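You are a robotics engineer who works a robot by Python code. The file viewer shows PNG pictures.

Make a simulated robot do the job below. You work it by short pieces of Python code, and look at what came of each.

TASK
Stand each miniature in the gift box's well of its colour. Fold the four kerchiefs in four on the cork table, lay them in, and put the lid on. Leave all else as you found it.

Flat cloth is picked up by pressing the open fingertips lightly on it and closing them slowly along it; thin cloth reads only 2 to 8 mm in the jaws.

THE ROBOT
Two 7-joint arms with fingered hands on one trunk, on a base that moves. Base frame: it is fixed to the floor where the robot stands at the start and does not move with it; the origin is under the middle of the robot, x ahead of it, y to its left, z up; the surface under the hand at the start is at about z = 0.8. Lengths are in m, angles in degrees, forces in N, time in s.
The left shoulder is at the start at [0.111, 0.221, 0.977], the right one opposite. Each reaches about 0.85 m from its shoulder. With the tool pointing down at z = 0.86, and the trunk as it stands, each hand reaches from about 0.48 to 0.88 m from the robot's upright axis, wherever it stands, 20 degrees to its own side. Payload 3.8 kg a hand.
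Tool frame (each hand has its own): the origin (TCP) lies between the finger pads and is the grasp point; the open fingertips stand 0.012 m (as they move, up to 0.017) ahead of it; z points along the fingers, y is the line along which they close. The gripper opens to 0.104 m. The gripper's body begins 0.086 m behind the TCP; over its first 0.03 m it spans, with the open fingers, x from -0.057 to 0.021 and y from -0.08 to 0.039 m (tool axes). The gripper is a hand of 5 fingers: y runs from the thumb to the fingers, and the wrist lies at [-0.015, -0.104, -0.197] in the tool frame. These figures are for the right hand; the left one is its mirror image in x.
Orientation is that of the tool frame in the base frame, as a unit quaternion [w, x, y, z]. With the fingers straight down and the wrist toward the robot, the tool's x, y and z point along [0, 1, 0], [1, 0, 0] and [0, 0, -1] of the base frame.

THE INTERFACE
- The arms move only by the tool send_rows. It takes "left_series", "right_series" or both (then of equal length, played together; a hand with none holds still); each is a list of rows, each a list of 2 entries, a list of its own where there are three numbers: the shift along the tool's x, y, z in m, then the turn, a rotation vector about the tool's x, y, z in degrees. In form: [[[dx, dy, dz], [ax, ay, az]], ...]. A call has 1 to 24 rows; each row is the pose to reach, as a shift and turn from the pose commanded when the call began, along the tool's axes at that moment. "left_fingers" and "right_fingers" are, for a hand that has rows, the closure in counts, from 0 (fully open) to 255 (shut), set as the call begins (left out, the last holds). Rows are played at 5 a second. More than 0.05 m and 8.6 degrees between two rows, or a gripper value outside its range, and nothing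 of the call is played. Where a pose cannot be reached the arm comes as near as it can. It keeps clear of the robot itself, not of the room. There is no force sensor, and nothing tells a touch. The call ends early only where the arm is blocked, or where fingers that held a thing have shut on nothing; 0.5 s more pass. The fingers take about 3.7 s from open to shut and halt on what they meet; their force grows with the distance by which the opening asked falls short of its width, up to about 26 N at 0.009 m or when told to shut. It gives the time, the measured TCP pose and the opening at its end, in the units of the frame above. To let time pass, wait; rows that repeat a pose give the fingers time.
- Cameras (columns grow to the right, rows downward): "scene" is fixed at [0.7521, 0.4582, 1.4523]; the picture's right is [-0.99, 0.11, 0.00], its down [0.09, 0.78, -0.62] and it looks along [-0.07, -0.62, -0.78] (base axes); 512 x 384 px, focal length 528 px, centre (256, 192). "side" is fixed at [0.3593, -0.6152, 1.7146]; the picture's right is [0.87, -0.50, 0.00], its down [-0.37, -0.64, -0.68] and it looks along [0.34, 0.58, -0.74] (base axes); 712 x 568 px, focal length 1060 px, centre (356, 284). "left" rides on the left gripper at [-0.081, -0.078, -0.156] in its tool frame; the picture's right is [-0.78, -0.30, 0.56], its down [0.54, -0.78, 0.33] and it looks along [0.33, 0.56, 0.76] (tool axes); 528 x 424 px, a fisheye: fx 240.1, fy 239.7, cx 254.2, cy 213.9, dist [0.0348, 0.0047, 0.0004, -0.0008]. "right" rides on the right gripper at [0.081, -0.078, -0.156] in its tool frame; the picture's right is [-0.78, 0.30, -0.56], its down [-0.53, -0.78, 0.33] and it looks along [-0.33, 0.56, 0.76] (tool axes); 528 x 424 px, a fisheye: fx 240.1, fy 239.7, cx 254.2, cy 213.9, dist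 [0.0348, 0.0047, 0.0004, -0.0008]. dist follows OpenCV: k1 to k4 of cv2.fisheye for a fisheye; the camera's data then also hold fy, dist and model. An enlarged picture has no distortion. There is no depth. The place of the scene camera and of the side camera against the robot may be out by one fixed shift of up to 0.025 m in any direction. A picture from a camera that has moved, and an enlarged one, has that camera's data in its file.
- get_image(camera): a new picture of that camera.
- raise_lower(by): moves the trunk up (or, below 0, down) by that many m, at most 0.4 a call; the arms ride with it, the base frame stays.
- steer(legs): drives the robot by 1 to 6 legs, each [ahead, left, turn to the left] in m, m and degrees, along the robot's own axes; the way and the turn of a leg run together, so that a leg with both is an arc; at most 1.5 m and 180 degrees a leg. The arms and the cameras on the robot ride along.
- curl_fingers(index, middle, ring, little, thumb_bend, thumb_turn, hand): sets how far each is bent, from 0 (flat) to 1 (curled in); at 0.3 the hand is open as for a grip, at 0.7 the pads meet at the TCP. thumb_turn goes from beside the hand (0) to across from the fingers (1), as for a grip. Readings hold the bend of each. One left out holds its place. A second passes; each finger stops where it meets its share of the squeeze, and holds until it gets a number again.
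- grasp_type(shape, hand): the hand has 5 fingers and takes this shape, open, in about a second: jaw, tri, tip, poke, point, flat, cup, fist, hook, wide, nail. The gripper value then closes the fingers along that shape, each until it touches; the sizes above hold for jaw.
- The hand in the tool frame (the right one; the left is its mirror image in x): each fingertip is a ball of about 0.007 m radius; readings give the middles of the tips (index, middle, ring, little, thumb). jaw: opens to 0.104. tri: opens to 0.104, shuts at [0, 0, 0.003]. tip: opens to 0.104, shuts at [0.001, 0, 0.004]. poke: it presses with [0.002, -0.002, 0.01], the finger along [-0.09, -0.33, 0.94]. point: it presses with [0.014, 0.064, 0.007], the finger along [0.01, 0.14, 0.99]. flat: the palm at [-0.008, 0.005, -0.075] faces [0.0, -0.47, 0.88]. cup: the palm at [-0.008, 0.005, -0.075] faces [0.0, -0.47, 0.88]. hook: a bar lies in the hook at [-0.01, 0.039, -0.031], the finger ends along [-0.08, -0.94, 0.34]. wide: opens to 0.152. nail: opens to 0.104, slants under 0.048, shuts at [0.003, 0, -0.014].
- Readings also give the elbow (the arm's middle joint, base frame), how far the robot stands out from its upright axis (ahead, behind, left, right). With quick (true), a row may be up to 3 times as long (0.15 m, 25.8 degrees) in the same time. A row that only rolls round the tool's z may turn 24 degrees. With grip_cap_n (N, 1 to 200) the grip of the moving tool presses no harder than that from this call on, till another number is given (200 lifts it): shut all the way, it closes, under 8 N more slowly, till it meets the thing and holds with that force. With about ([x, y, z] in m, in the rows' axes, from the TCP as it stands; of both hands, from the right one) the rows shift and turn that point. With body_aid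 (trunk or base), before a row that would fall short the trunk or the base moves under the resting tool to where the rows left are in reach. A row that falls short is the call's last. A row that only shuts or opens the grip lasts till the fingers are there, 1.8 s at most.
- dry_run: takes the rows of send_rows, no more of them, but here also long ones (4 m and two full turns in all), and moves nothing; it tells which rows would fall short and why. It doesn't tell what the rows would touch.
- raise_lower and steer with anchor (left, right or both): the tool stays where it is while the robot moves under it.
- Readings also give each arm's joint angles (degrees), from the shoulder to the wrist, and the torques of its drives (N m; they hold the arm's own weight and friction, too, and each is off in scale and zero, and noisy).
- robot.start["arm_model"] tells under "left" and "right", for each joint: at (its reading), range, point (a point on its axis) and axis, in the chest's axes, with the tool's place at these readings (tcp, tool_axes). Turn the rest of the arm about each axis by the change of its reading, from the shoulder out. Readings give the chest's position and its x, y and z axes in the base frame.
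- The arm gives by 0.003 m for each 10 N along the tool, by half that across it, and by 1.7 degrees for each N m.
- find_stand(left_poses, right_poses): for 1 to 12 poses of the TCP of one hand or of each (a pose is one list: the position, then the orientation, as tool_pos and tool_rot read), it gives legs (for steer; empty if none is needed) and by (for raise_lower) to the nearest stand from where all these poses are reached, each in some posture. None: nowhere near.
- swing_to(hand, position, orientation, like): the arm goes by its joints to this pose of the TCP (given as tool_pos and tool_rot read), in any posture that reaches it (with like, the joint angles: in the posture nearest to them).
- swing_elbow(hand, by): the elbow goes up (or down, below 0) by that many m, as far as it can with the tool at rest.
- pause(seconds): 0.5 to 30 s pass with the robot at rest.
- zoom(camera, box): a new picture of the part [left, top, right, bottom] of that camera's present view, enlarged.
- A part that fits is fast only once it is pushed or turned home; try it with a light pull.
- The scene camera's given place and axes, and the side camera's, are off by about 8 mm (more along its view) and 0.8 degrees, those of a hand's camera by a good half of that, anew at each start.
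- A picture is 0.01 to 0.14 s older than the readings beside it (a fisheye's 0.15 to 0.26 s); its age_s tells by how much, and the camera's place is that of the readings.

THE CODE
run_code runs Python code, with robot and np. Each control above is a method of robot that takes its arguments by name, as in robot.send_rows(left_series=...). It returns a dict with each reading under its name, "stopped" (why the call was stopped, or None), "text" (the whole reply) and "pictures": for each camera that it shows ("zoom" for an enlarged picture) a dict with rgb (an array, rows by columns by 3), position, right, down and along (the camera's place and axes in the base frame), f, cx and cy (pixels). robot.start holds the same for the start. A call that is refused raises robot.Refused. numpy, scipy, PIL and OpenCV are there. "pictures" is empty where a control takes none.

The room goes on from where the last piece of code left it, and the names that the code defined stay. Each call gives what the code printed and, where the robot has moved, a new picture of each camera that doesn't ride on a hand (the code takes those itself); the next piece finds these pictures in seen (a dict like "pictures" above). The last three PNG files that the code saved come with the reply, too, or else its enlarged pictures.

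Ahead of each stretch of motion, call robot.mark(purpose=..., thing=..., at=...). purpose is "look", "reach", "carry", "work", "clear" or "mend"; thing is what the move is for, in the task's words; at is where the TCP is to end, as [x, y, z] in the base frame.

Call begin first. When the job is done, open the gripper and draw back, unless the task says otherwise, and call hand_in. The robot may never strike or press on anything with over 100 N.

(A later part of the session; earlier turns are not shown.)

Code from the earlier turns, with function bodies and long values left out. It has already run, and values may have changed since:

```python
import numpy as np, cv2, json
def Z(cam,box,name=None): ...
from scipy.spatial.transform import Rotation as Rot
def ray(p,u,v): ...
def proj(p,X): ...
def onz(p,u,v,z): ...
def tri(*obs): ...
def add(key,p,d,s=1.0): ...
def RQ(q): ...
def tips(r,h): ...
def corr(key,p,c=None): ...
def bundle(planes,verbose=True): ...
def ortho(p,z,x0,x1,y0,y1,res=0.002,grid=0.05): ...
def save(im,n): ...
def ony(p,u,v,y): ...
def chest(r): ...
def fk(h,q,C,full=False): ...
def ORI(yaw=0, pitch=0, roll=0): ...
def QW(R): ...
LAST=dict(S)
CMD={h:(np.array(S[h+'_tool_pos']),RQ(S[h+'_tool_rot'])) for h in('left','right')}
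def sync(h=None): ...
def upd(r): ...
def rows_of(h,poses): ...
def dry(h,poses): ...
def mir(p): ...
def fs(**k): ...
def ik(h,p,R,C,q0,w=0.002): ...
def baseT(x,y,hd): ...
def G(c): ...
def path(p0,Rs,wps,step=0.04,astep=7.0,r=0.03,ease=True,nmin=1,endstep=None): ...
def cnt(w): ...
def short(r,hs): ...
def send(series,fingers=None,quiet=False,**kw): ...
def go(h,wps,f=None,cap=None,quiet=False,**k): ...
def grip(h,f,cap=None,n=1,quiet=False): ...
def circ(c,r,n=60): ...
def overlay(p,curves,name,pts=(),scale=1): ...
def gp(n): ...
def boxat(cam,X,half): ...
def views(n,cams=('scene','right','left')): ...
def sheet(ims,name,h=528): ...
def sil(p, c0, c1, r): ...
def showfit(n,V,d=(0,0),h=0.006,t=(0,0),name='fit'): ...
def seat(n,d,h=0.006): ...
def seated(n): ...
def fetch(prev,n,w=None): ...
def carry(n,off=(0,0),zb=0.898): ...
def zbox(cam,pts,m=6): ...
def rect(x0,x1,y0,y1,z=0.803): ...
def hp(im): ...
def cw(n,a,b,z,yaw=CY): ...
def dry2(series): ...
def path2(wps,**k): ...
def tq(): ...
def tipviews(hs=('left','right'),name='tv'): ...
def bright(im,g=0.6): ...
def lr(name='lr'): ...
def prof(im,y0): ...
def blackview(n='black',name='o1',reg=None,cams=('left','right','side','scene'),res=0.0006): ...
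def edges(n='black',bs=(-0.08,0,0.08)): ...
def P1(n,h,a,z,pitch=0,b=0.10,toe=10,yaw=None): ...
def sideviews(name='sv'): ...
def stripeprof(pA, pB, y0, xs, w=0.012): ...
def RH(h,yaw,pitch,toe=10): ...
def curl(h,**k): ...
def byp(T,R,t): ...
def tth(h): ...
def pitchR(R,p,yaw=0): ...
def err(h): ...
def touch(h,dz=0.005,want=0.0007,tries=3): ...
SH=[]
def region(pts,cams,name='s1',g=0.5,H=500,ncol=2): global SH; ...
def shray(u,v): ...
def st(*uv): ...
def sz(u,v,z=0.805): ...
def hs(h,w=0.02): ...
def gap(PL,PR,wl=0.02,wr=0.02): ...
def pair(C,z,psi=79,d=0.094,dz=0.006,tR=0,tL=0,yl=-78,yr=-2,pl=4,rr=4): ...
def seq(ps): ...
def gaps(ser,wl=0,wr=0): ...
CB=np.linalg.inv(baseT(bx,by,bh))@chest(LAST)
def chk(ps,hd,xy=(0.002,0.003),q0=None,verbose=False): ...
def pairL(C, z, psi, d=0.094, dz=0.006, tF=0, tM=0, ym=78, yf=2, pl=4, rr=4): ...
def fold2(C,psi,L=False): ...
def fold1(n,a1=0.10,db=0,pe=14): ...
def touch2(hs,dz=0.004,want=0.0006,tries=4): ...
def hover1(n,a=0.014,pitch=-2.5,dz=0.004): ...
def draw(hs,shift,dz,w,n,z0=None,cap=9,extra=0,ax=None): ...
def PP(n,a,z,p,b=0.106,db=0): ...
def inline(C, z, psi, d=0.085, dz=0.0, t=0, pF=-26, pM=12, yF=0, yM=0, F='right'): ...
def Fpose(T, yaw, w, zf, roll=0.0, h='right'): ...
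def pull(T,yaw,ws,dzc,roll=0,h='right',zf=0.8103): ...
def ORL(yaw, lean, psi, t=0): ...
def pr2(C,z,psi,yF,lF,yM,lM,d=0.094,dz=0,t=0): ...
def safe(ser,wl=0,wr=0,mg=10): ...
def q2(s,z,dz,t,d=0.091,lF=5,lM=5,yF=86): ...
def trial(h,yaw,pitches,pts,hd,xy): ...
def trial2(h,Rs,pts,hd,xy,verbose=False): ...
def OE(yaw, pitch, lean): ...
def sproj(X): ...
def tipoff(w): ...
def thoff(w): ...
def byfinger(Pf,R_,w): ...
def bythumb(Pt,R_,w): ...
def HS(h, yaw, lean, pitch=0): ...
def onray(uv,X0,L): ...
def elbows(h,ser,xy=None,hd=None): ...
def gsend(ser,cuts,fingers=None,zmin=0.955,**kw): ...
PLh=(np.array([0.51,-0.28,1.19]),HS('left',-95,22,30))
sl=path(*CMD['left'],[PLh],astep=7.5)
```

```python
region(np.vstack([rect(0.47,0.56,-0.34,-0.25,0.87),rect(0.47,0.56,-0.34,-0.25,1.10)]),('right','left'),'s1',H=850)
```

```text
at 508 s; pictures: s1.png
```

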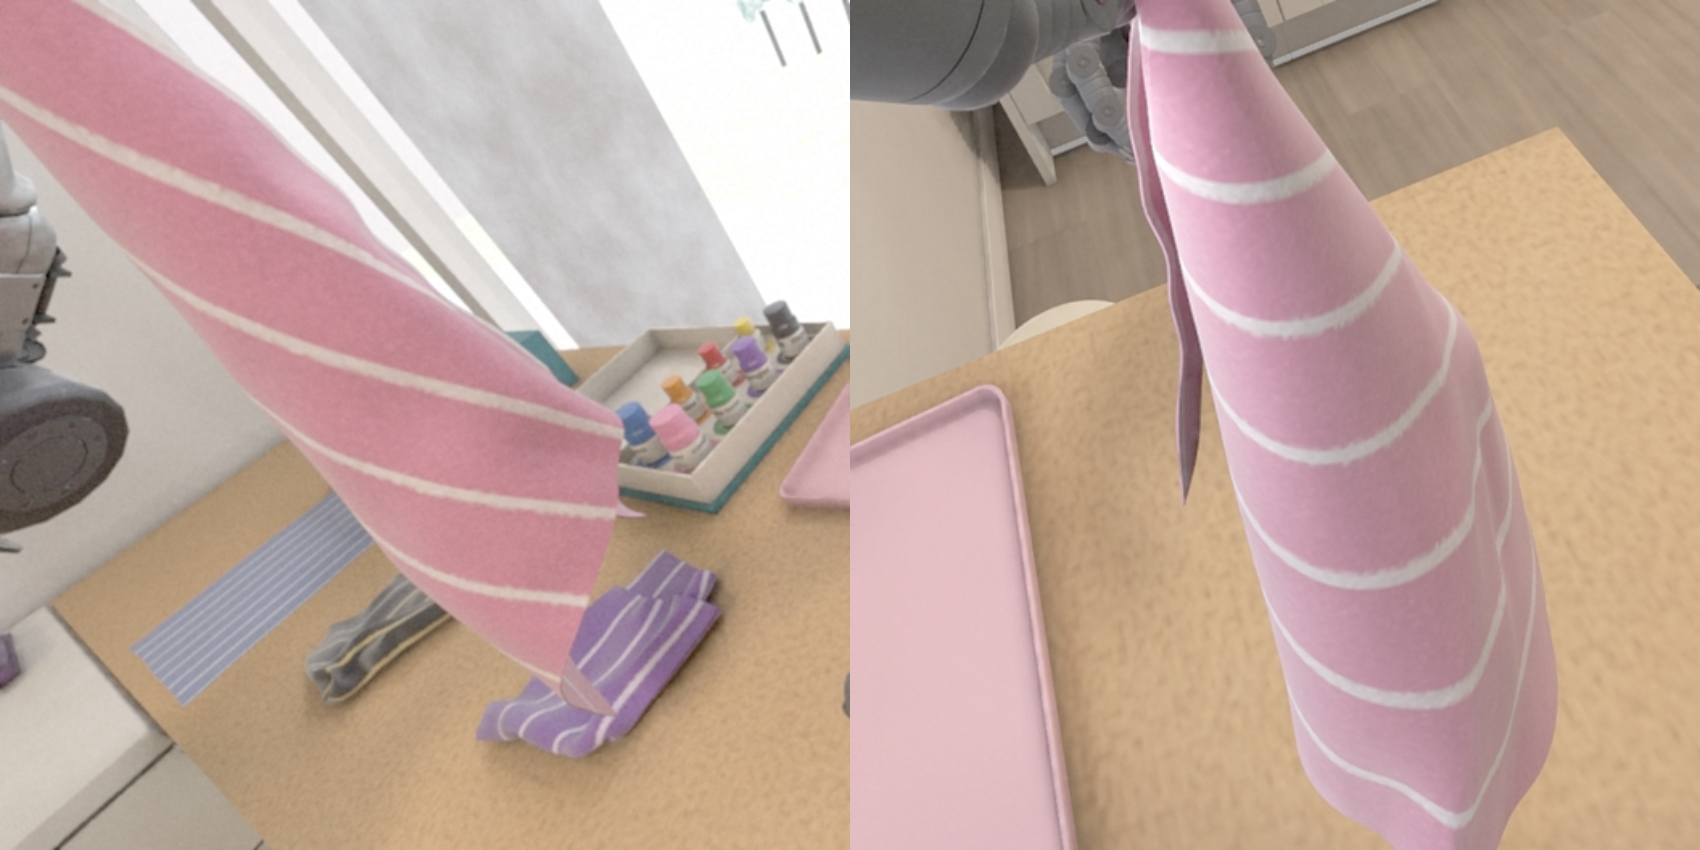

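```python
Ci1,res=st((645,515),(1185,503));print(Ci1,res,np.linalg.norm(Ci1-CMD['left'][0]))
print('edge higher',sz(1180,330,1.03),sz(1145,215,1.09))
for uv,L in (((620,435),0.255),((612,513),0.27),((585,600),0.288),((612,715),0.325)):
    print(uv,[x.round(3) for x in onray(uv,CMD['left'][0],L)])
print(SH[0]['p']['position'],SH[1]['p']['position'])
```

```text
[ 0.5425 -0.2912  0.9566] [np.float64(15.7), np.float64(15.7)] 0.23591788825775795
edge higher [ 0.5327 -0.3038  1.03  ] [ 0.5255 -0.2973  1.09  ]
(620, 435) [array([ 0.427, -0.5  ,  1.091]), array([ 0.582, -0.218,  0.953])]
(612, 513) [array([ 0.417, -0.516,  1.097]), array([ 0.546, -0.223,  0.929])]
(585, 600) [array([ 0.408, -0.537,  1.11 ]), array([ 0.503, -0.222,  0.908])]
(612, 715) [array([ 0.4  , -0.583,  1.15 ]), array([ 0.463, -0.247,  0.87 ])]
[ 0.4106 -0.5291  1.1049] [ 0.5075 -0.1261  1.2987]
at 508 s; pictures: none, as the robot has not moved
```

```python
for z in (1.1,1.05,1.0,0.95,0.9,0.86): print(z,sproj(np.array([0.509,-0.28,z])))
o,d=shray(1185,503)
for z in (0.99,0.97,0.955,0.94): 
    X=o+d*(z-o[2])/d[2];print('ray',X.round(3),round(np.linalg.norm(X-CMD['left'][0]),3),sproj(X))
print(LAST['right_tool_pos'],LAST['left_tool_pos'])
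```

```text
1.1 [('right', [283, 230]), ('left', [1212, 217])]
1.05 [('right', [425, 369]), ('left', [1265, 330])]
1.0 [('right', [530, 471]), ('left', [1308, 424])]
0.95 [('right', [611, 550]), ('left', [1345, 504])]
0.9 [('right', [676, 612]), ('left', [1377, 573])]
0.86 [('right', [719, 654]), ('left', [1399, 621])]
ray [ 0.553 -0.281  0.99 ] 0.204 [('right', [618, 417]), ('left', [1185, 503])]
ray [ 0.556 -0.291  0.97 ] 0.225 [('right', [664, 445]), ('left', [1185, 503])]
ray [ 0.558 -0.298  0.955] 0.241 [('right', [696, 465]), ('left', [1185, 503])]
ray [ 0.56  -0.306  0.94 ] 0.256 [('right', [727, 484]), ('left', [1185, 503])]
[0.4995, -0.4405, 0.9643] [0.5091, -0.28, 1.1892]
at 508 s; pictures: none, as the robot has not moved
```

```python
Rz=Rot.from_euler('z',77,degrees=True);T0=np.array([0.5293,-0.2608,1.1797]);T1=np.array(LAST['left_tool_pos'])
ps_=corr('scene',G('scene'))
for z in (0.99,0.97,0.955,0.94):
    X=o+d*(z-o[2])/d[2];X0=T0+Rz.apply(X-T1);print(z,X0.round(3),proj(ps_,np.array([X0])).round(1))
# the plain corner seen earlier at scene px (321,5): where would it be now?
w=np.array(ps_['along'])+np.array(ps_['right'])*(321-ps_['cx'])/ps_['f']+np.array(ps_['down'])*(5-ps_['cy'])/ps_['f'];oc=np.array(ps_['position'])
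for z in (0.97,0.955,0.94,0.925):
    X0=oc+w*(z-oc[2])/w[2];X=T1+Rz.inv().apply(X0-T0);print('Ci1?',X.round(3),round(np.linalg.norm(X-T1),3),sproj(X))
region(np.vstack([rect(0.52,0.58,-0.31,-0.25,0.94),rect(0.52,0.58,-0.31,-0.25,1.03)]),('right','left'),'s1',H=750)
```

```text
0.99 [ 0.54  -0.219  0.98 ] [[343.3   6. ]]
0.97 [ 0.55  -0.218  0.96 ] [[334.8  18.5]]
0.955 [ 0.558 -0.218  0.945] [[328.6  27.5]]
0.94 [ 0.566 -0.217  0.93 ] [[322.7  36.3]]
Ci1? [ 0.537 -0.313  0.98 ] 0.214 [('right', [662, 458]), ('left', [1203, 393])]
Ci1? [ 0.514 -0.313  0.964] 0.227 [('right', [649, 525]), ('left', [1277, 387])]
Ci1? [ 0.49  -0.312  0.95 ] 0.243 [('right', [634, 594]), ('left', [1349, 382])]
Ci1? [ 0.466 -0.312  0.935] 0.26 [('right', [620, 666]), ('left', [1417, 376])]
at 508 s; pictures: s1.png
```

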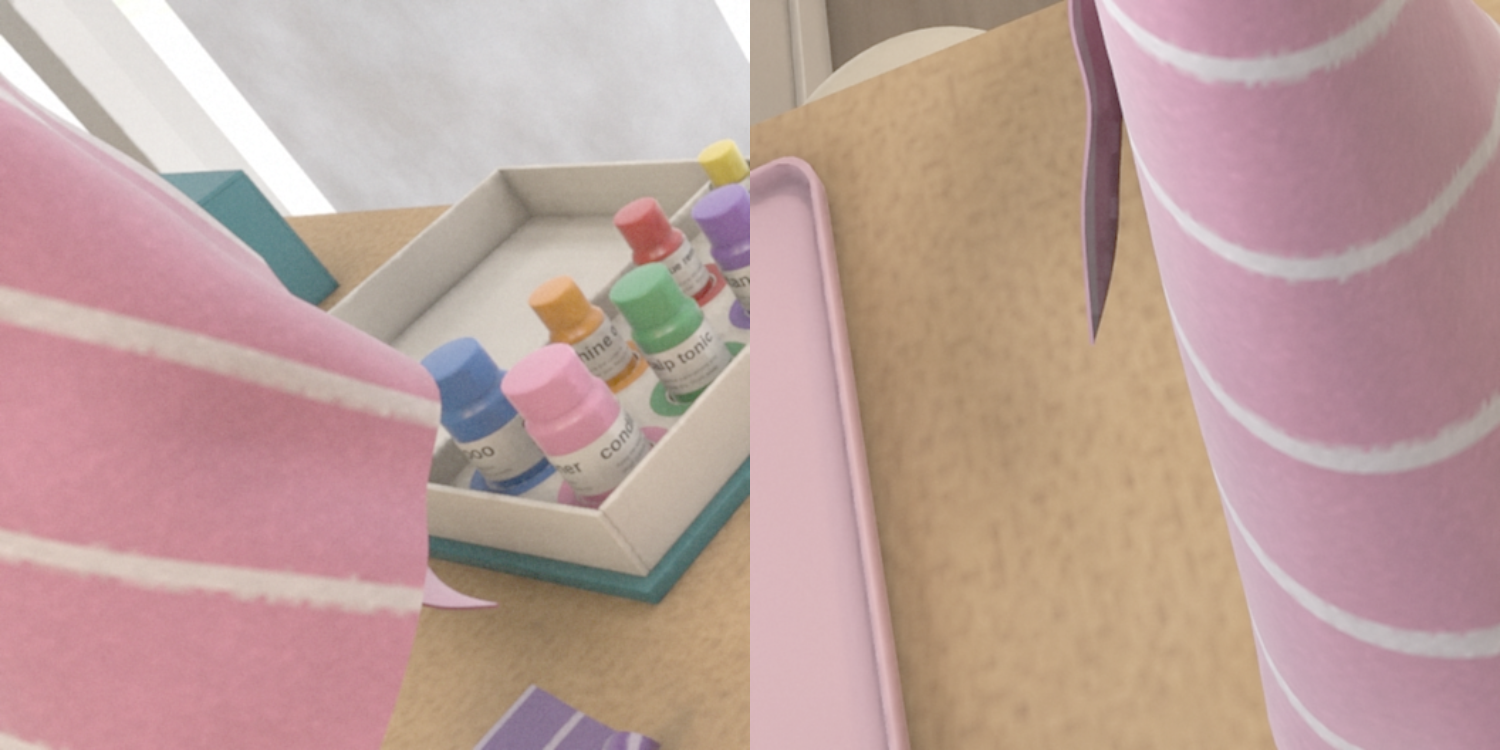

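```python
PLh=(np.array([0.54,-0.29,1.19]),HS('left',20,22,30))
RR=HS('right',-68,72);zt=RR.apply([0,0,1])
Co2=PLh[0]+Rot.from_euler('z',115,degrees=True).apply([0.044,0.001,-0.197]);tgt=Co2+[0.010,0.009,0.016];print(Co2)
PRp=(tgt-zt*0.075,RR)
ser=path2({'left':[(np.array([0.525,-0.285,1.19]),HS('left',-38,22,30)),PLh],'right':[(np.array([0.435,-0.39,1.0]),HS('right',-30,62,2)),PRp]},astep=7.5)
print(len(ser['left']));print(elbows('left',ser['left']));print(elbows('right',ser['right']))
if safe(ser,0,0.04):
    robot.mark(purpose='mend',thing='pink kerchief',at=[float(x) for x in PRp[0]])
    gsend(ser,[9],{'right':cnt(0.04)},zmin=0.94)
    region(np.vstack([rect(0.48,0.58,-0.33,-0.22,0.95),rect(0.48,0.58,-0.33,-0.22,1.07)]),('right','left'),'s1',H=800)
    print(sproj(Co2),sproj(tgt))
```

```text
[ 0.5205 -0.2505  0.993 ]
17
[(np.float64(1.079), -76, 0), (np.float64(1.076), -69, 0), (np.float64(1.077), -63, 0), (np.float64(1.081), -59, 0), (np.float64(1.089), -56, 0), (np.float64(1.098), -55, 0), (np.float64(1.108), -56, 0), (np.float64(1.118), -59, 0), (np.float64(1.129), -64, 0), (np.float64(1.141), -69, 0), (np.float64(1.152), -75, 0), (np.float64(1.163), -81, 0), (np.float64(1.173), -86, 0), (np.float64(1.18), -92, 0), (np.float64(1.185), -97, 0), (np.float64(1.187), -101, 0), (np.float64(1.188), -103, 0)]
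[(np.float64(0.972), -64, 0), (np.float64(0.972), -58, 0), (np.float64(0.975), -51, 0), (np.float64(0.979), -46, 0), (np.float64(0.984), -41, 0), (np.float64(0.989), -37, 0), (np.float64(0.994), -34, 0), (np.float64(0.997), -33, 0), (np.float64(0.998), -33, 0), (np.float64(0.999), -36, 0), (np.float64(0.999), -41, 0), (np.float64(1.0), -47, 0), (np.float64(1.002), -55, 0), (np.float64(1.006), -63, 0), (np.float64(1.012), -72, 0), (np.float64(1.017), -78, 0), (np.float64(1.019), -81, 0)]
gap 62 ['every row is in reach']
9 None {'left': (1.139, [76.7, -62.4, 66.8]), 'right': (1.0031, [83.5, -32.1, 90.0])}
17 None {'left': (1.1821, [57.1, -105.9, 98.6]), 'right': (1.0348, [34.4, -79.6, 160.0])}
[('right', [429, 482]), ('left', [1147, 450])] [('right', [348, 468]), ('left', [1098, 371])]
at 514 s; pictures: scene, side, s1.png
```

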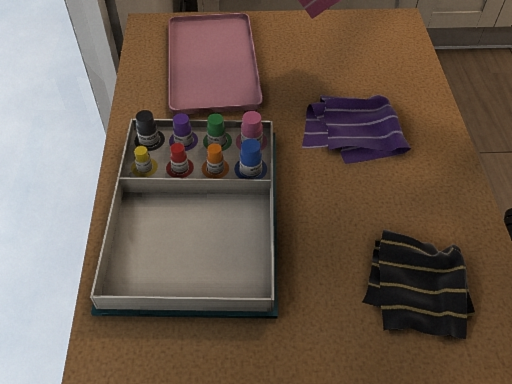

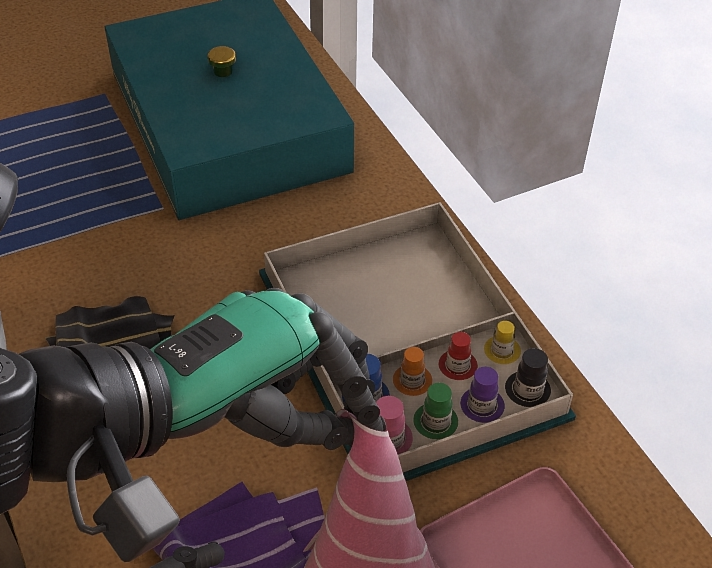

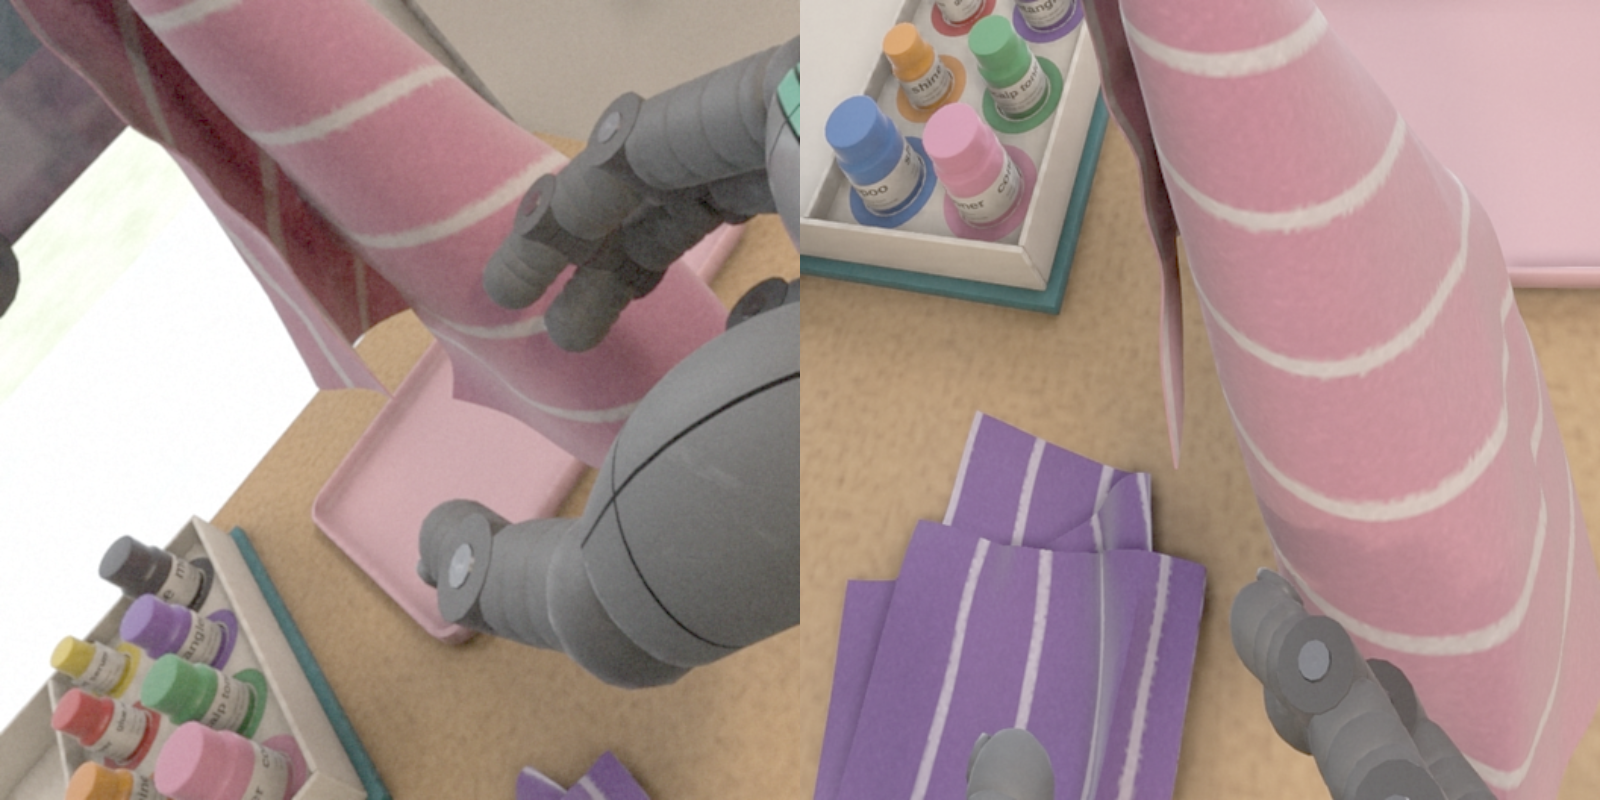

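```python
X,res=st((392,397),(1177,468));print('ridge tip',X,res)
print('corner?',st((318,388),(1163,330)),st((318,388),(1162,250)))
o,d=shray(1170,400)
print('ridge up',st((330,320),(1164,330)),st((240,220),(1160,235)))
print(np.round(tips(LAST,'right')[[0,1,4]],4),[sproj(t) for t in tips(LAST,'right')[[0,4]]])
region([X+np.array([0.035,0.02,0.03])*[a,b,e]+[0.02,0,0.015] for a in(1,-1) for b in(1,-1) for e in(1,-1)],('right','left'),'s2',H=750,g=0.8)
```

```text
ridge tip [ 0.5075 -0.264   1.0241] [np.float64(4.4), np.float64(4.4)]
corner? (array([ 0.5359, -0.2574,  1.0239]), [np.float64(5.5), np.float64(5.5)]) (array([ 0.5597, -0.2551,  1.012 ]), [np.float64(1.8), np.float64(1.8)])
ridge up (array([ 0.5257, -0.2676,  1.0412]), [np.float64(1.5), np.float64(1.5)]) (array([ 0.531 , -0.2738,  1.0713]), [np.float64(3.2), np.float64(3.2)])
[[ 0.4802 -0.2906  1.0391]
 [ 0.4745 -0.2928  1.022 ]
 [ 0.4551 -0.2408  1.0314]] [[('right', [508, 285]), ('left', [1260, 596])], [('right', [453, 557]), ('left', [1005, 760])]]
at 517 s; pictures: s2.png
```

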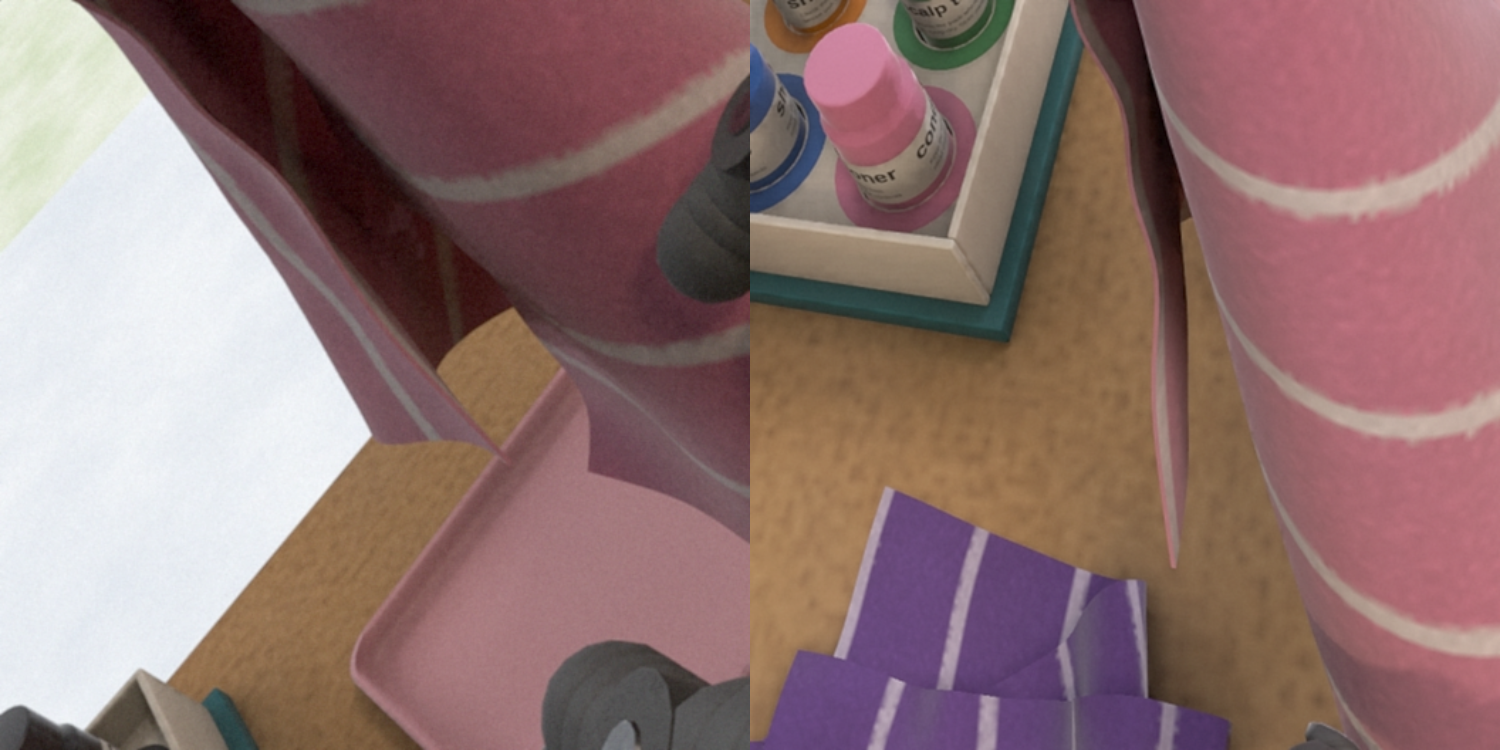

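```python
X,res=st((502,457),(1174,568));print('tip',X,res)
print('edge',[st(a,b) for a,b in (((400,340),(1165,400)),((400,340),(1163,340)),((300,200),(1163,260)),((300,200),(1140,150)))])
print('s7 end',[x.round(4) for x in onray((435,438),X,0.029)])
print('s7 end in left',[sproj(x) for x in onray((435,438),X,0.029)])
print(SH[0]['p']['position'],SH[1]['p']['position'],CMD['right'][0])
print('wall', [ (z,sz(1300,580,z)) for z in (1.03,1.0,0.97)])
```

```text
tip [ 0.5072 -0.2635  1.0243] [np.float64(3.1), np.float64(3.1)]
edge [(array([ 0.5218, -0.2669,  1.0395]), [np.float64(1.7), np.float64(1.7)]), (array([ 0.5312, -0.2663,  1.0353]), [np.float64(0.1), np.float64(0.1)]), (array([ 0.5308, -0.2727,  1.0596]), [np.float64(1.0), np.float64(1.0)]), (array([ 0.5472, -0.2708,  1.0553]), [np.float64(3.8), np.float64(3.8)])]
s7 end [array([ 0.4905, -0.2563,  1.0468]), array([ 0.5353, -0.2594,  1.0184])]
s7 end in left [[('right', [435, 438]), ('left', [1043, 618])], [('right', [435, 438]), ('left', [1155, 368])]]
[ 0.3223 -0.2444  1.1535] [ 0.4005 -0.3575  1.2997] [ 0.4644 -0.2683  1.0322]
wall [(1.03, array([ 0.503 , -0.2866,  1.03  ])), (1.0, array([ 0.5144, -0.2787,  1.    ])), (0.97, array([ 0.5258, -0.2708,  0.97  ]))]
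at 517 s; pictures: none, as the robot has not moved
```

```python
RR=HS('right',-72,72)
tgt=np.array([0.528,-0.2615,1.032])
sr=path(*CMD['right'],[(np.array([0.487,-0.259,1.032]),RR),(tgt,RR)],step=0.011,r=0.01)
if safe({'right':sr},0,0.02):
    robot.mark(purpose='mend',thing='pink kerchief',at=[float(x) for x in tgt])
    r=send({'right':sr},{'right':cnt(0.02)})
    region([tgt+np.array([0.04,0.03,0.03])*[a,b,e]+[0.0,0,0.005] for a in(1,-1) for b in(1,-1) for e in(1,-1)],('right','left'),'s2',H=750,g=0.7)
```

```text
gap 60 ['every row is in reach']
t=519.2 stopped=None
 right: pos [0.5273, -0.2613, 1.0315] err_mm [-0.7  0.2 -0.5] rot_err [-0.   0.   0.2] open 0.0195 q [116.3, 32.3, -77.9, 120.5, 27.8, -83.8, 156.5] right joints allow a turn about the tool's z of: [60.0, -110.0]
at 520 s; pictures: scene, side, s2.png
```

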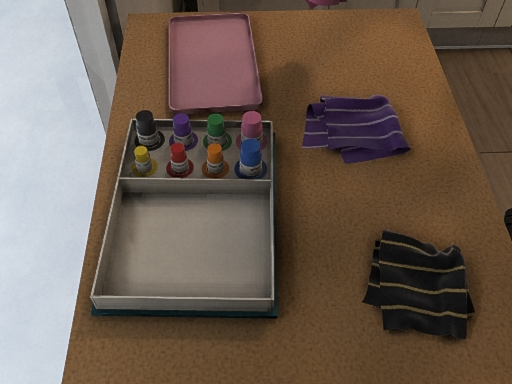

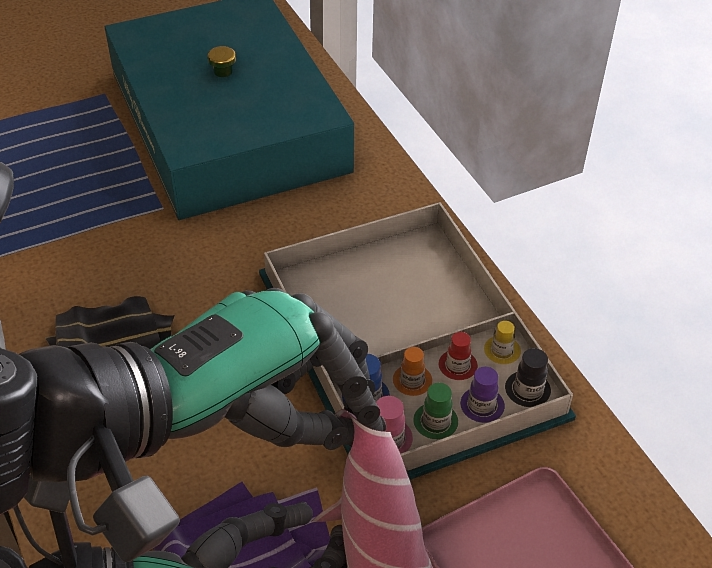

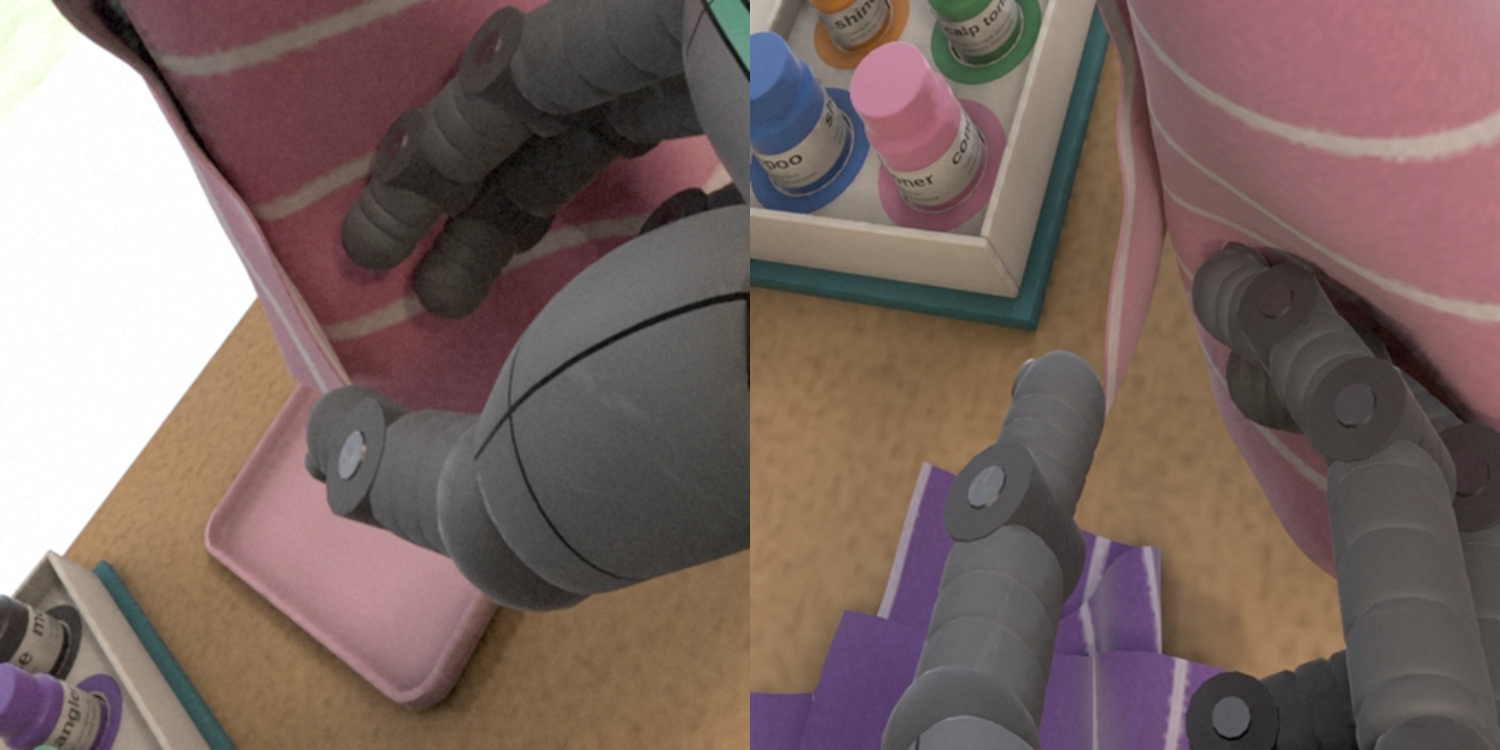

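```python
tgt=np.array([0.540,-0.2515,1.0335])
sr=path(*CMD['right'],[(tgt,RR)],step=0.006)
r=send({'right':sr},{'right':cnt(0.012)})
region([tgt+np.array([0.04,0.03,0.03])*[a,b,e]+[0.0,0,0.005] for a in(1,-1) for b in(1,-1) for e in(1,-1)],('right','left'),'s2',H=750,g=0.7)
print([sproj(t) for t in tips(LAST,'right')[[0,1,4]]])
```

```text
t=522.1 stopped=None
 right: pos [0.5394, -0.2511, 1.0329] err_mm [-0.6  0.4 -0.6] rot_err [-0.1  0.   0.3] open 0.0121 q [116.3, 29.1, -78.0, 117.7, 27.1, -84.1, 156.4] right joints allow a turn about the tool's z of: [60.0, -110.0]
[[('right', [360, 260]), ('left', [1209, 282])], [('right', [441, 317]), ('left', [1242, 377])], [('right', [360, 416]), ('left', [1088, 385])]]
at 523 s; pictures: scene, side, s2.png
```

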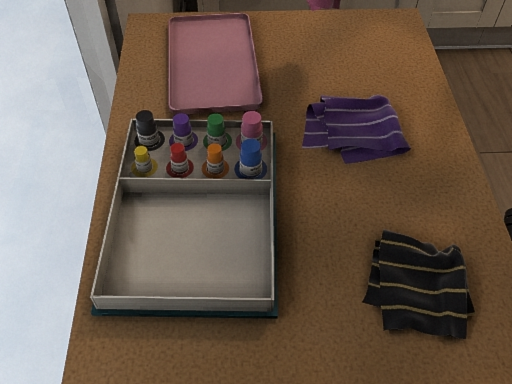

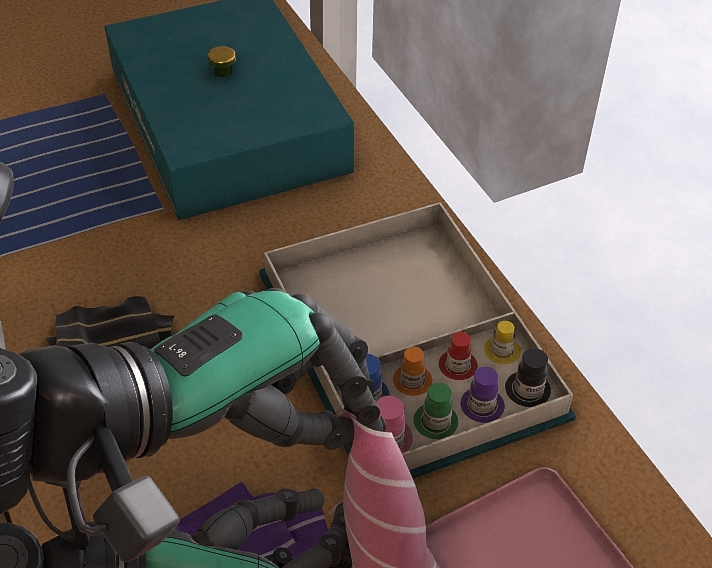

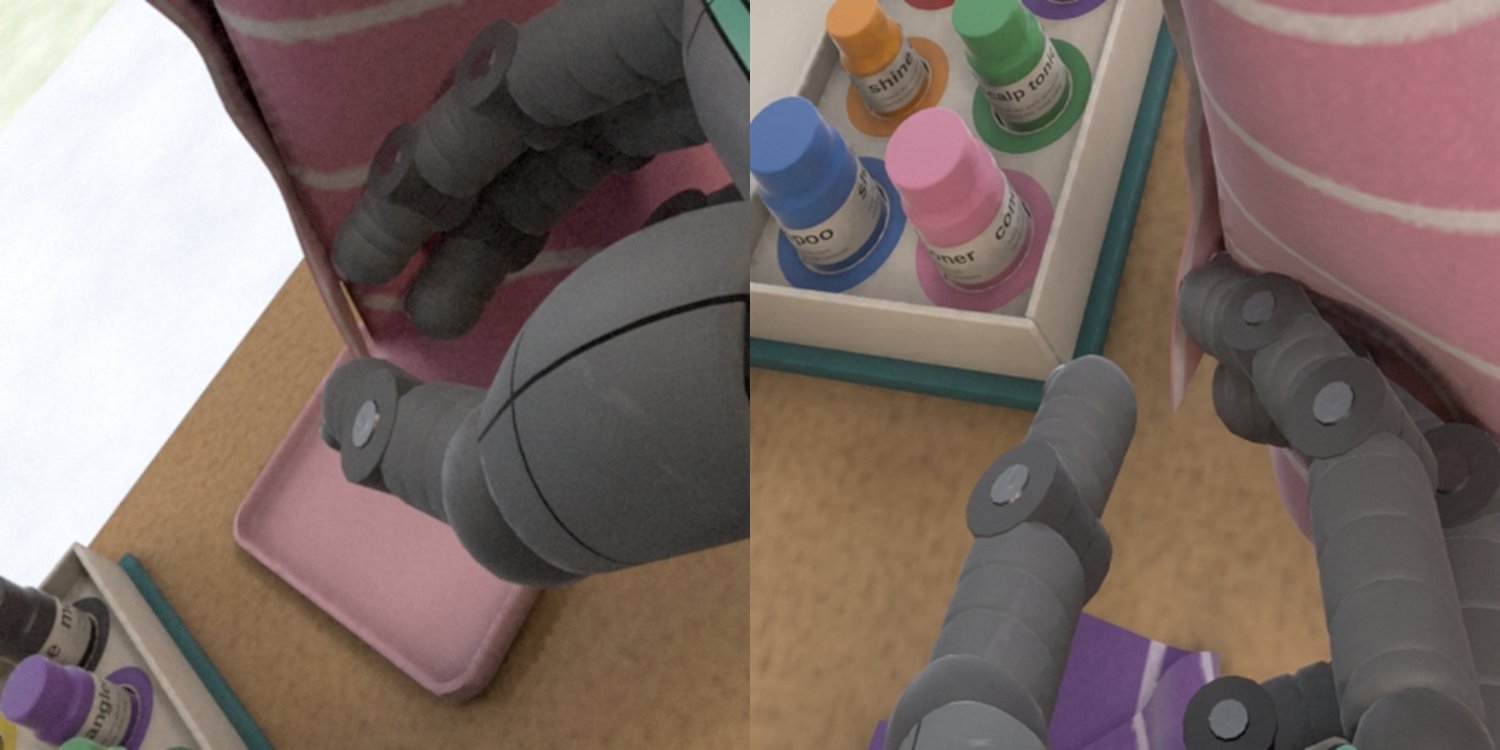

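```python
o,d=shray(1174,412);Rm=Rot.from_quat(np.roll(LAST['right_tool_rot'],-1));T=np.array(LAST['right_tool_pos'])
for z in (1.045,1.035,1.028,1.02,1.01,1.0):
    X=o+d*(z-o[2])/d[2];print(z,X.round(4),sproj(X)[0],'tool',(Rm.inv().apply(X-T)*1000).round(1))
print(st((360,420),(1095,400)),tips(LAST,'right')[4])
```

```text
1.045 [ 0.5272 -0.2593  1.045 ] ('right', [424, 283]) tool [  7.1   4.  -17.2]
1.035 [ 0.5321 -0.2554  1.035 ] ('right', [426, 330]) tool [-0.6  1.8 -8.5]
1.028 [ 0.5356 -0.2527  1.028 ] ('right', [427, 360]) tool [-5.9  0.4 -2.4]
1.02 [ 0.5396 -0.2497  1.02  ] ('right', [428, 392]) tool [-12.1  -1.3   4.6]
1.01 [ 0.5446 -0.2458  1.01  ] ('right', [429, 430]) tool [-19.7  -3.4  13.3]
1.0 [ 0.5495 -0.242   1.    ] ('right', [431, 464]) tool [-27.4  -5.5  22.1]
(array([ 0.5367, -0.2389,  1.0314]), [np.float64(1.2), np.float64(1.2)]) [ 0.5375 -0.2387  1.0323]
at 523 s; pictures: none, as the robot has not moved
```

```python
C=baseT(-0.023,0.001,-29.2)@CB
def rel(TL,yL,yR,back=0.0):
    Rz=Rot.from_euler('z',yL-20,degrees=True)
    t=TL+Rz.apply(np.array([0.528,-0.2625,1.031])-[0.54,-0.29,1.19]);R_=HS('right',yR,72)
    return (np.array(TL),HS('left',yL,22,30)),(t-Rz.apply([back,-0.15*back,0]),R_)
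res=[]
for yL,yR in ((58,-72),(50,-80),(40,-90)):
  for TL in ((0.54,-0.29,1.165),(0.60,-0.29,1.165),(0.60,-0.2,1.165),(0.65,-0.2,1.165),(0.55,-0.15,1.165),(0.62,-0.1,1.165)):
    A,B=rel(np.array(TL),yL,yR);o_=[]
    for h,P in (('left',A),('right',B)):
        q=np.array(LAST[h+'_joint angles'],float)
        for Q in path(*CMD[h],[P],astep=10,step=0.05): q,e,a=ik(h,Q[0],Q[1],C,q)
        o_.append((round(e*1000+a,1),q[[3,5,6]].round().astype(int).tolist(),fk(h,q,C,True)[1][3].round(2).tolist()))
    print(yL,yR,TL,o_,gap(A,B,0,0.02)[0])
```

```text
58 -72 (0.54, -0.29, 1.165) [(np.float64(21.5), [35, -114, 107], [0.28, -0.06, 1.16]), (np.float64(0.0), [124, -83, 158], [0.11, -0.5, 1.0])] 95
58 -72 (0.6, -0.29, 1.165) [(np.float64(27.3), [18, -114, 96], [0.3, -0.09, 1.12]), (np.float64(0.0), [111, -77, 156], [0.14, -0.48, 1.0])] 95
58 -72 (0.6, -0.2, 1.165) [(np.float64(0.0), [50, -114, 109], [0.32, -0.0, 1.19]), (np.float64(0.0), [108, -87, 161], [0.19, -0.43, 1.01])] 95
58 -72 (0.65, -0.2, 1.165) [(np.float64(0.0), [34, -114, 98], [0.35, -0.03, 1.14]), (np.float64(0.0), [95, -80, 159], [0.21, -0.4, 1.01])] 95
58 -72 (0.55, -0.15, 1.165) [(np.float64(35.7), [67, -114, 116], [0.32, 0.04, 1.22]), (np.float64(0.0), [115, -98, 165], [0.21, -0.41, 1.02])] 95
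58 -72 (0.62, -0.1, 1.165) [(np.float64(0.0), [76, -114, 114], [0.35, 0.1, 1.22]), (np.float64(0.0), [94, -91, 164], [0.24, -0.34, 1.02])] 95
50 -80 (0.54, -0.29, 1.165) [(np.float64(0.0), [31, -114, 102], [0.28, -0.07, 1.15]), (np.float64(0.0), [121, -94, 162], [0.14, -0.48, 1.0])] 95
50 -80 (0.6, -0.29, 1.165) [(np.float64(8.6), [18, -110, 91], [0.3, -0.09, 1.12]), (np.float64(0.0), [108, -87, 160], [0.17, -0.46, 1.0])] 95
50 -80 (0.6, -0.2, 1.165) [(np.float64(0.0), [62, -114, 109], [0.35, 0.03, 1.19]), (np.float64(0.0), [103, -96, 164], [0.21, -0.4, 1.01])] 95
50 -80 (0.65, -0.2, 1.165) [(np.float64(0.0), [50, -112, 100], [0.38, 0.02, 1.16]), (np.float64(0.0), [90, -89, 162], [0.22, -0.38, 1.01])] 95
50 -80 (0.55, -0.15, 1.165) [(np.float64(22.8), [80, -114, 116], [0.34, 0.09, 1.22]), (np.float64(0.0), [110, -107, 168], [0.22, -0.38, 1.02])] 95
50 -80 (0.62, -0.1, 1.165) [(np.float64(0.0), [83, -114, 111], [0.37, 0.13, 1.2]), (np.float64(0.0), [87, -99, 166], [0.25, -0.31, 1.02])] 95
40 -90 (0.54, -0.29, 1.165) [(np.float64(0.0), [52, -114, 105], [0.33, -0.02, 1.17]), (np.float64(0.0), [116, -106, 166], [0.17, -0.45, 1.01])] 95
40 -90 (0.6, -0.29, 1.165) [(np.float64(0.0), [40, -108, 97], [0.34, -0.04, 1.15]), (np.float64(0.0), [102, -98, 164], [0.19, -0.43, 1.01])] 95
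40 -90 (0.6, -0.2, 1.165) [(np.float64(0.0), [73, -114, 105], [0.38, 0.07, 1.18]), (np.float64(0.0), [95, -106, 168], [0.23, -0.36, 1.02])] 95
40 -90 (0.65, -0.2, 1.165) [(np.float64(0.0), [64, -108, 100], [0.39, 0.06, 1.16]), (np.float64(0.0), [81, -98, 165], [0.24, -0.34, 1.02])] 95
40 -90 (0.55, -0.15, 1.165) [(np.float64(0.0), [91, -114, 114], [0.35, 0.13, 1.22]), (np.float64(7.4), [101, -114, 171], [0.24, -0.34, 1.03])] 95
40 -90 (0.62, -0.1, 1.165) [(np.float64(0.0), [91, -114, 103], [0.4, 0.17, 1.17]), (np.float64(0.0), [76, -106, 169], [0.25, -0.26, 1.02])] 95
at 523 s; pictures: none, as the robot has not moved
```

```python
A,B=rel(np.array([0.595,-0.275,1.168]),40,-90,back=0.05)
ser=path2({'left':[A],'right':[B]},step=0.02,astep=5)
print(B[0])
if safe(ser,0,0.022):
    robot.mark(purpose='mend',thing='pink kerchief',at=[float(x) for x in B[0]])
    r=send(ser,{'right':cnt(0.022)});print(LAST['left_elbow'],LAST['right_elbow'])
    upd(robot.pause(seconds=1.0))
    tgt=rel(A[0],40,-90)[1][0]
    region([tgt+np.array([0.055,0.035,0.035])*[a,b,e]+[-0.015,0,0.005] for a in(1,-1) for b in(1,-1) for e in(1,-1)],('right','left'),'s2',H=750,g=0.7)
    print(tgt,sproj(tgt))
```

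```text
[ 0.5248 -0.2633  1.009 ]
gap 65 ['every row is in reach']
t=526.1 stopped=None
 left: pos [0.594, -0.2752, 1.1675] err_mm [-1.  -0.2 -0.5] rot_err [-0.1 -0.1 -0.1] open 0.0 q [149.0, -3.9, -96.7, 50.4, 50.9, -112.1, 99.5]
 right: pos [0.5242, -0.2638, 1.0086] err_mm [-0.6 -0.5 -0.4] rot_err [ 0.3 -0.   0.2] open 0.0222 q [113.7, 19.6, -79.7, 115.4, 19.8, -107.2, 164.0] left joints allow a turn about the tool's z of: [150.0, -10.0] right joints allow a turn about the tool's z of: [20.0, -150.0]
[0.358, -0.0151, 1.157] [0.1801, -0.447, 1.001]
[ 0.5743 -0.2533  1.009 ] [('right', [364, 370]), ('left', [1169, 258])]
at 528 s; pictures: scene, side, s2.png
```

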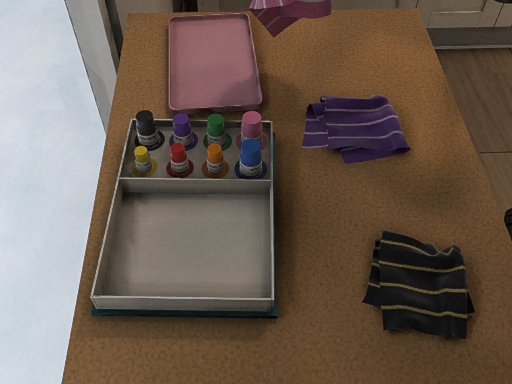

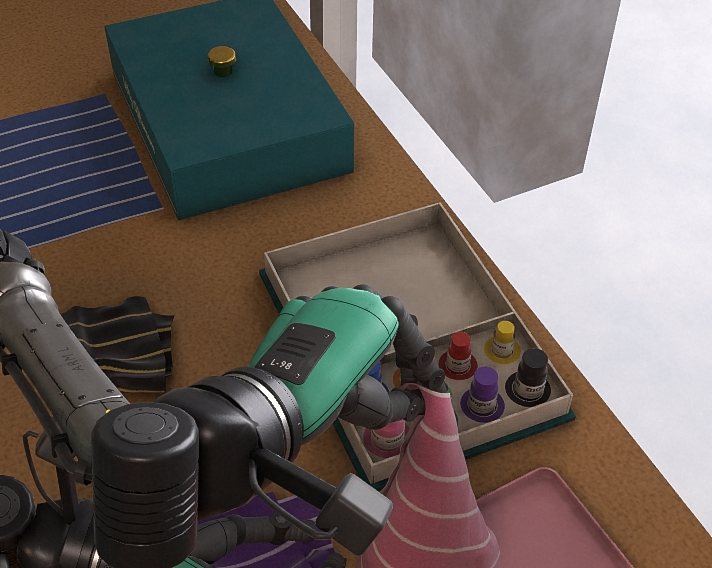

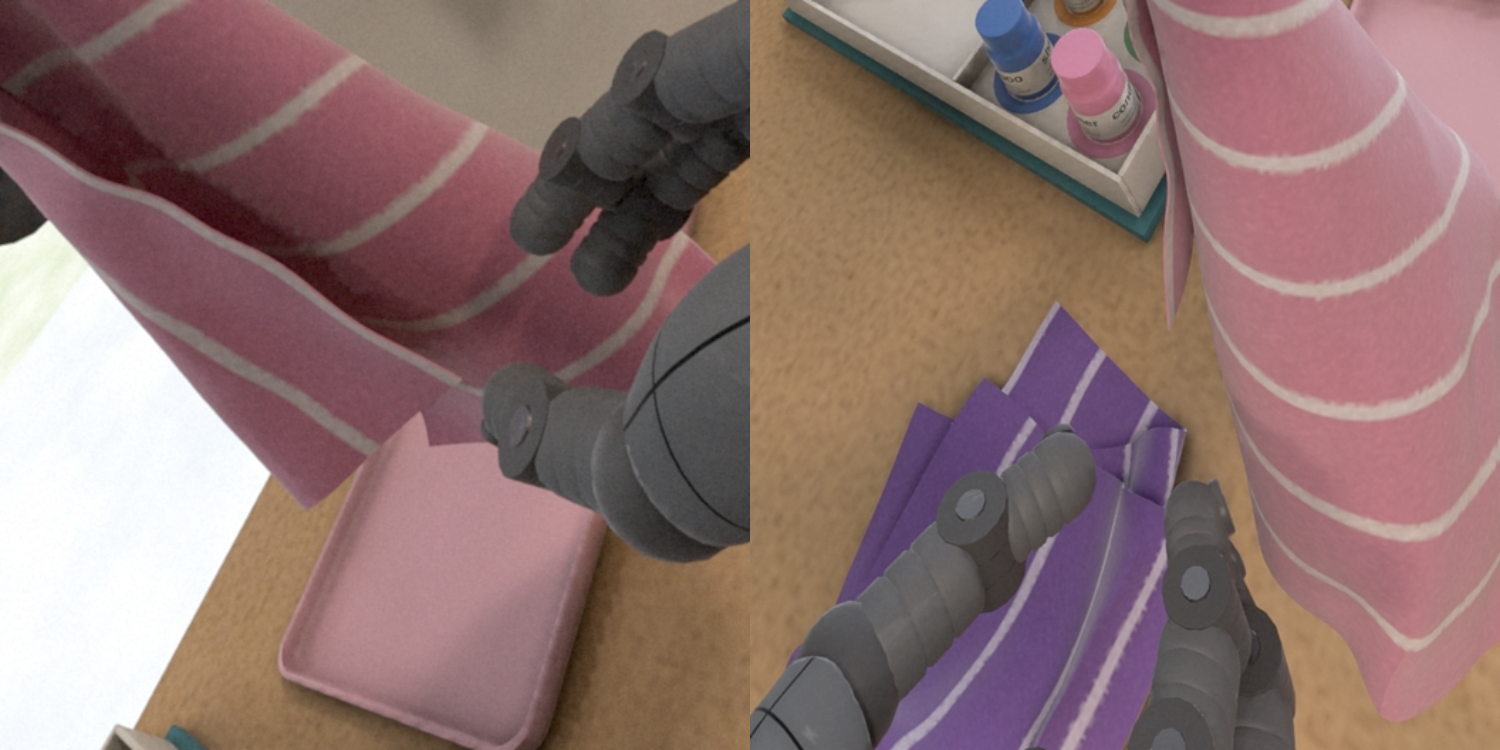

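```python
X,res=st((462,382),(1171,331));print('tip',X,res)
print('s7 end',[(x.round(4),sproj(x)[1]) for x in onray((370,448),X,0.029)])
for L in (0.03,0.04,0.05): print('white',L,[(x.round(4),sproj(x)[1]) for x in onray((270,268),X,L)])
print('wall',[(z,sz(1225,380,z),sz(1203,280,z)) for z in (1.01,0.99)])
print(np.round(tips(LAST,'right')[[0,1,4]],4),[sproj(t) for t in tips(LAST,'right')[[0,4]]])
```

```text
tip [ 0.5606 -0.2567  0.9956] [np.float64(2.7), np.float64(2.7)]
s7 end [(array([ 0.5554, -0.2342,  1.0132]), ('left', [1073, 295])), (array([ 0.5857, -0.2432,  0.99  ]), ('left', [1174, 240]))]
white 0.03 [(array([ 0.5806, -0.2619,  1.0382]), ('left', [1174, 186]))]
white 0.04 [(array([ 0.5806, -0.2619,  1.0382]), ('left', [1174, 186]))]
white 0.05 [(array([ 0.5672, -0.2564,  1.0452]), ('left', [1125, 216])), (array([ 0.5939, -0.2674,  1.0313]), ('left', [1220, 159]))]
wall [(1.01, array([ 0.5545, -0.278 ,  1.01  ]), array([ 0.5725, -0.2645,  1.01  ])), (0.99, array([ 0.5596, -0.2699,  0.99  ]), array([ 0.579 , -0.2554,  0.99  ]))]
[[ 0.5309 -0.2819  1.0152]
 [ 0.5259 -0.2819  0.9984]
 [ 0.5263 -0.245   1.007 ]] [[('right', [535, 231]), ('left', [1195, 496])], [('right', [516, 416]), ('left', [1062, 451])]]
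at 528 s; pictures: none, as the robot has not moved
```

```python
RR=CMD['right'][1];tgt=np.array([0.578,-0.2405,1.0055])
sr=path(*CMD['right'],[(np.array([0.553,-0.2505,1.006]),RR),(tgt,RR)],step=0.011,r=0.01)
if safe({'right':sr},0,0.022):
    robot.mark(purpose='mend',thing='pink kerchief',at=[float(x) for x in tgt])
    r=send({'right':sr})
    region([tgt+np.array([0.04,0.03,0.03])*[a,b,e]+[0.0,-0.01,0.0] for a in(1,-1) for b in(1,-1) for e in(1,-1)],('right','left'),'s2',H=750,g=0.7)
```

```text
gap 105 ['every row is in reach']
t=531.7 stopped=None
 right: pos [0.5771, -0.2403, 1.0048] err_mm [-0.9  0.2 -0.7] rot_err [ 0.1 -0.   0.2] open 0.0222 q [114.2, 10.6, -81.3, 101.7, 18.1, -102.4, 163.4] right joints allow a turn about the tool's z of: [50.0, -190.0]
at 533 s; pictures: scene, side, s2.png
```

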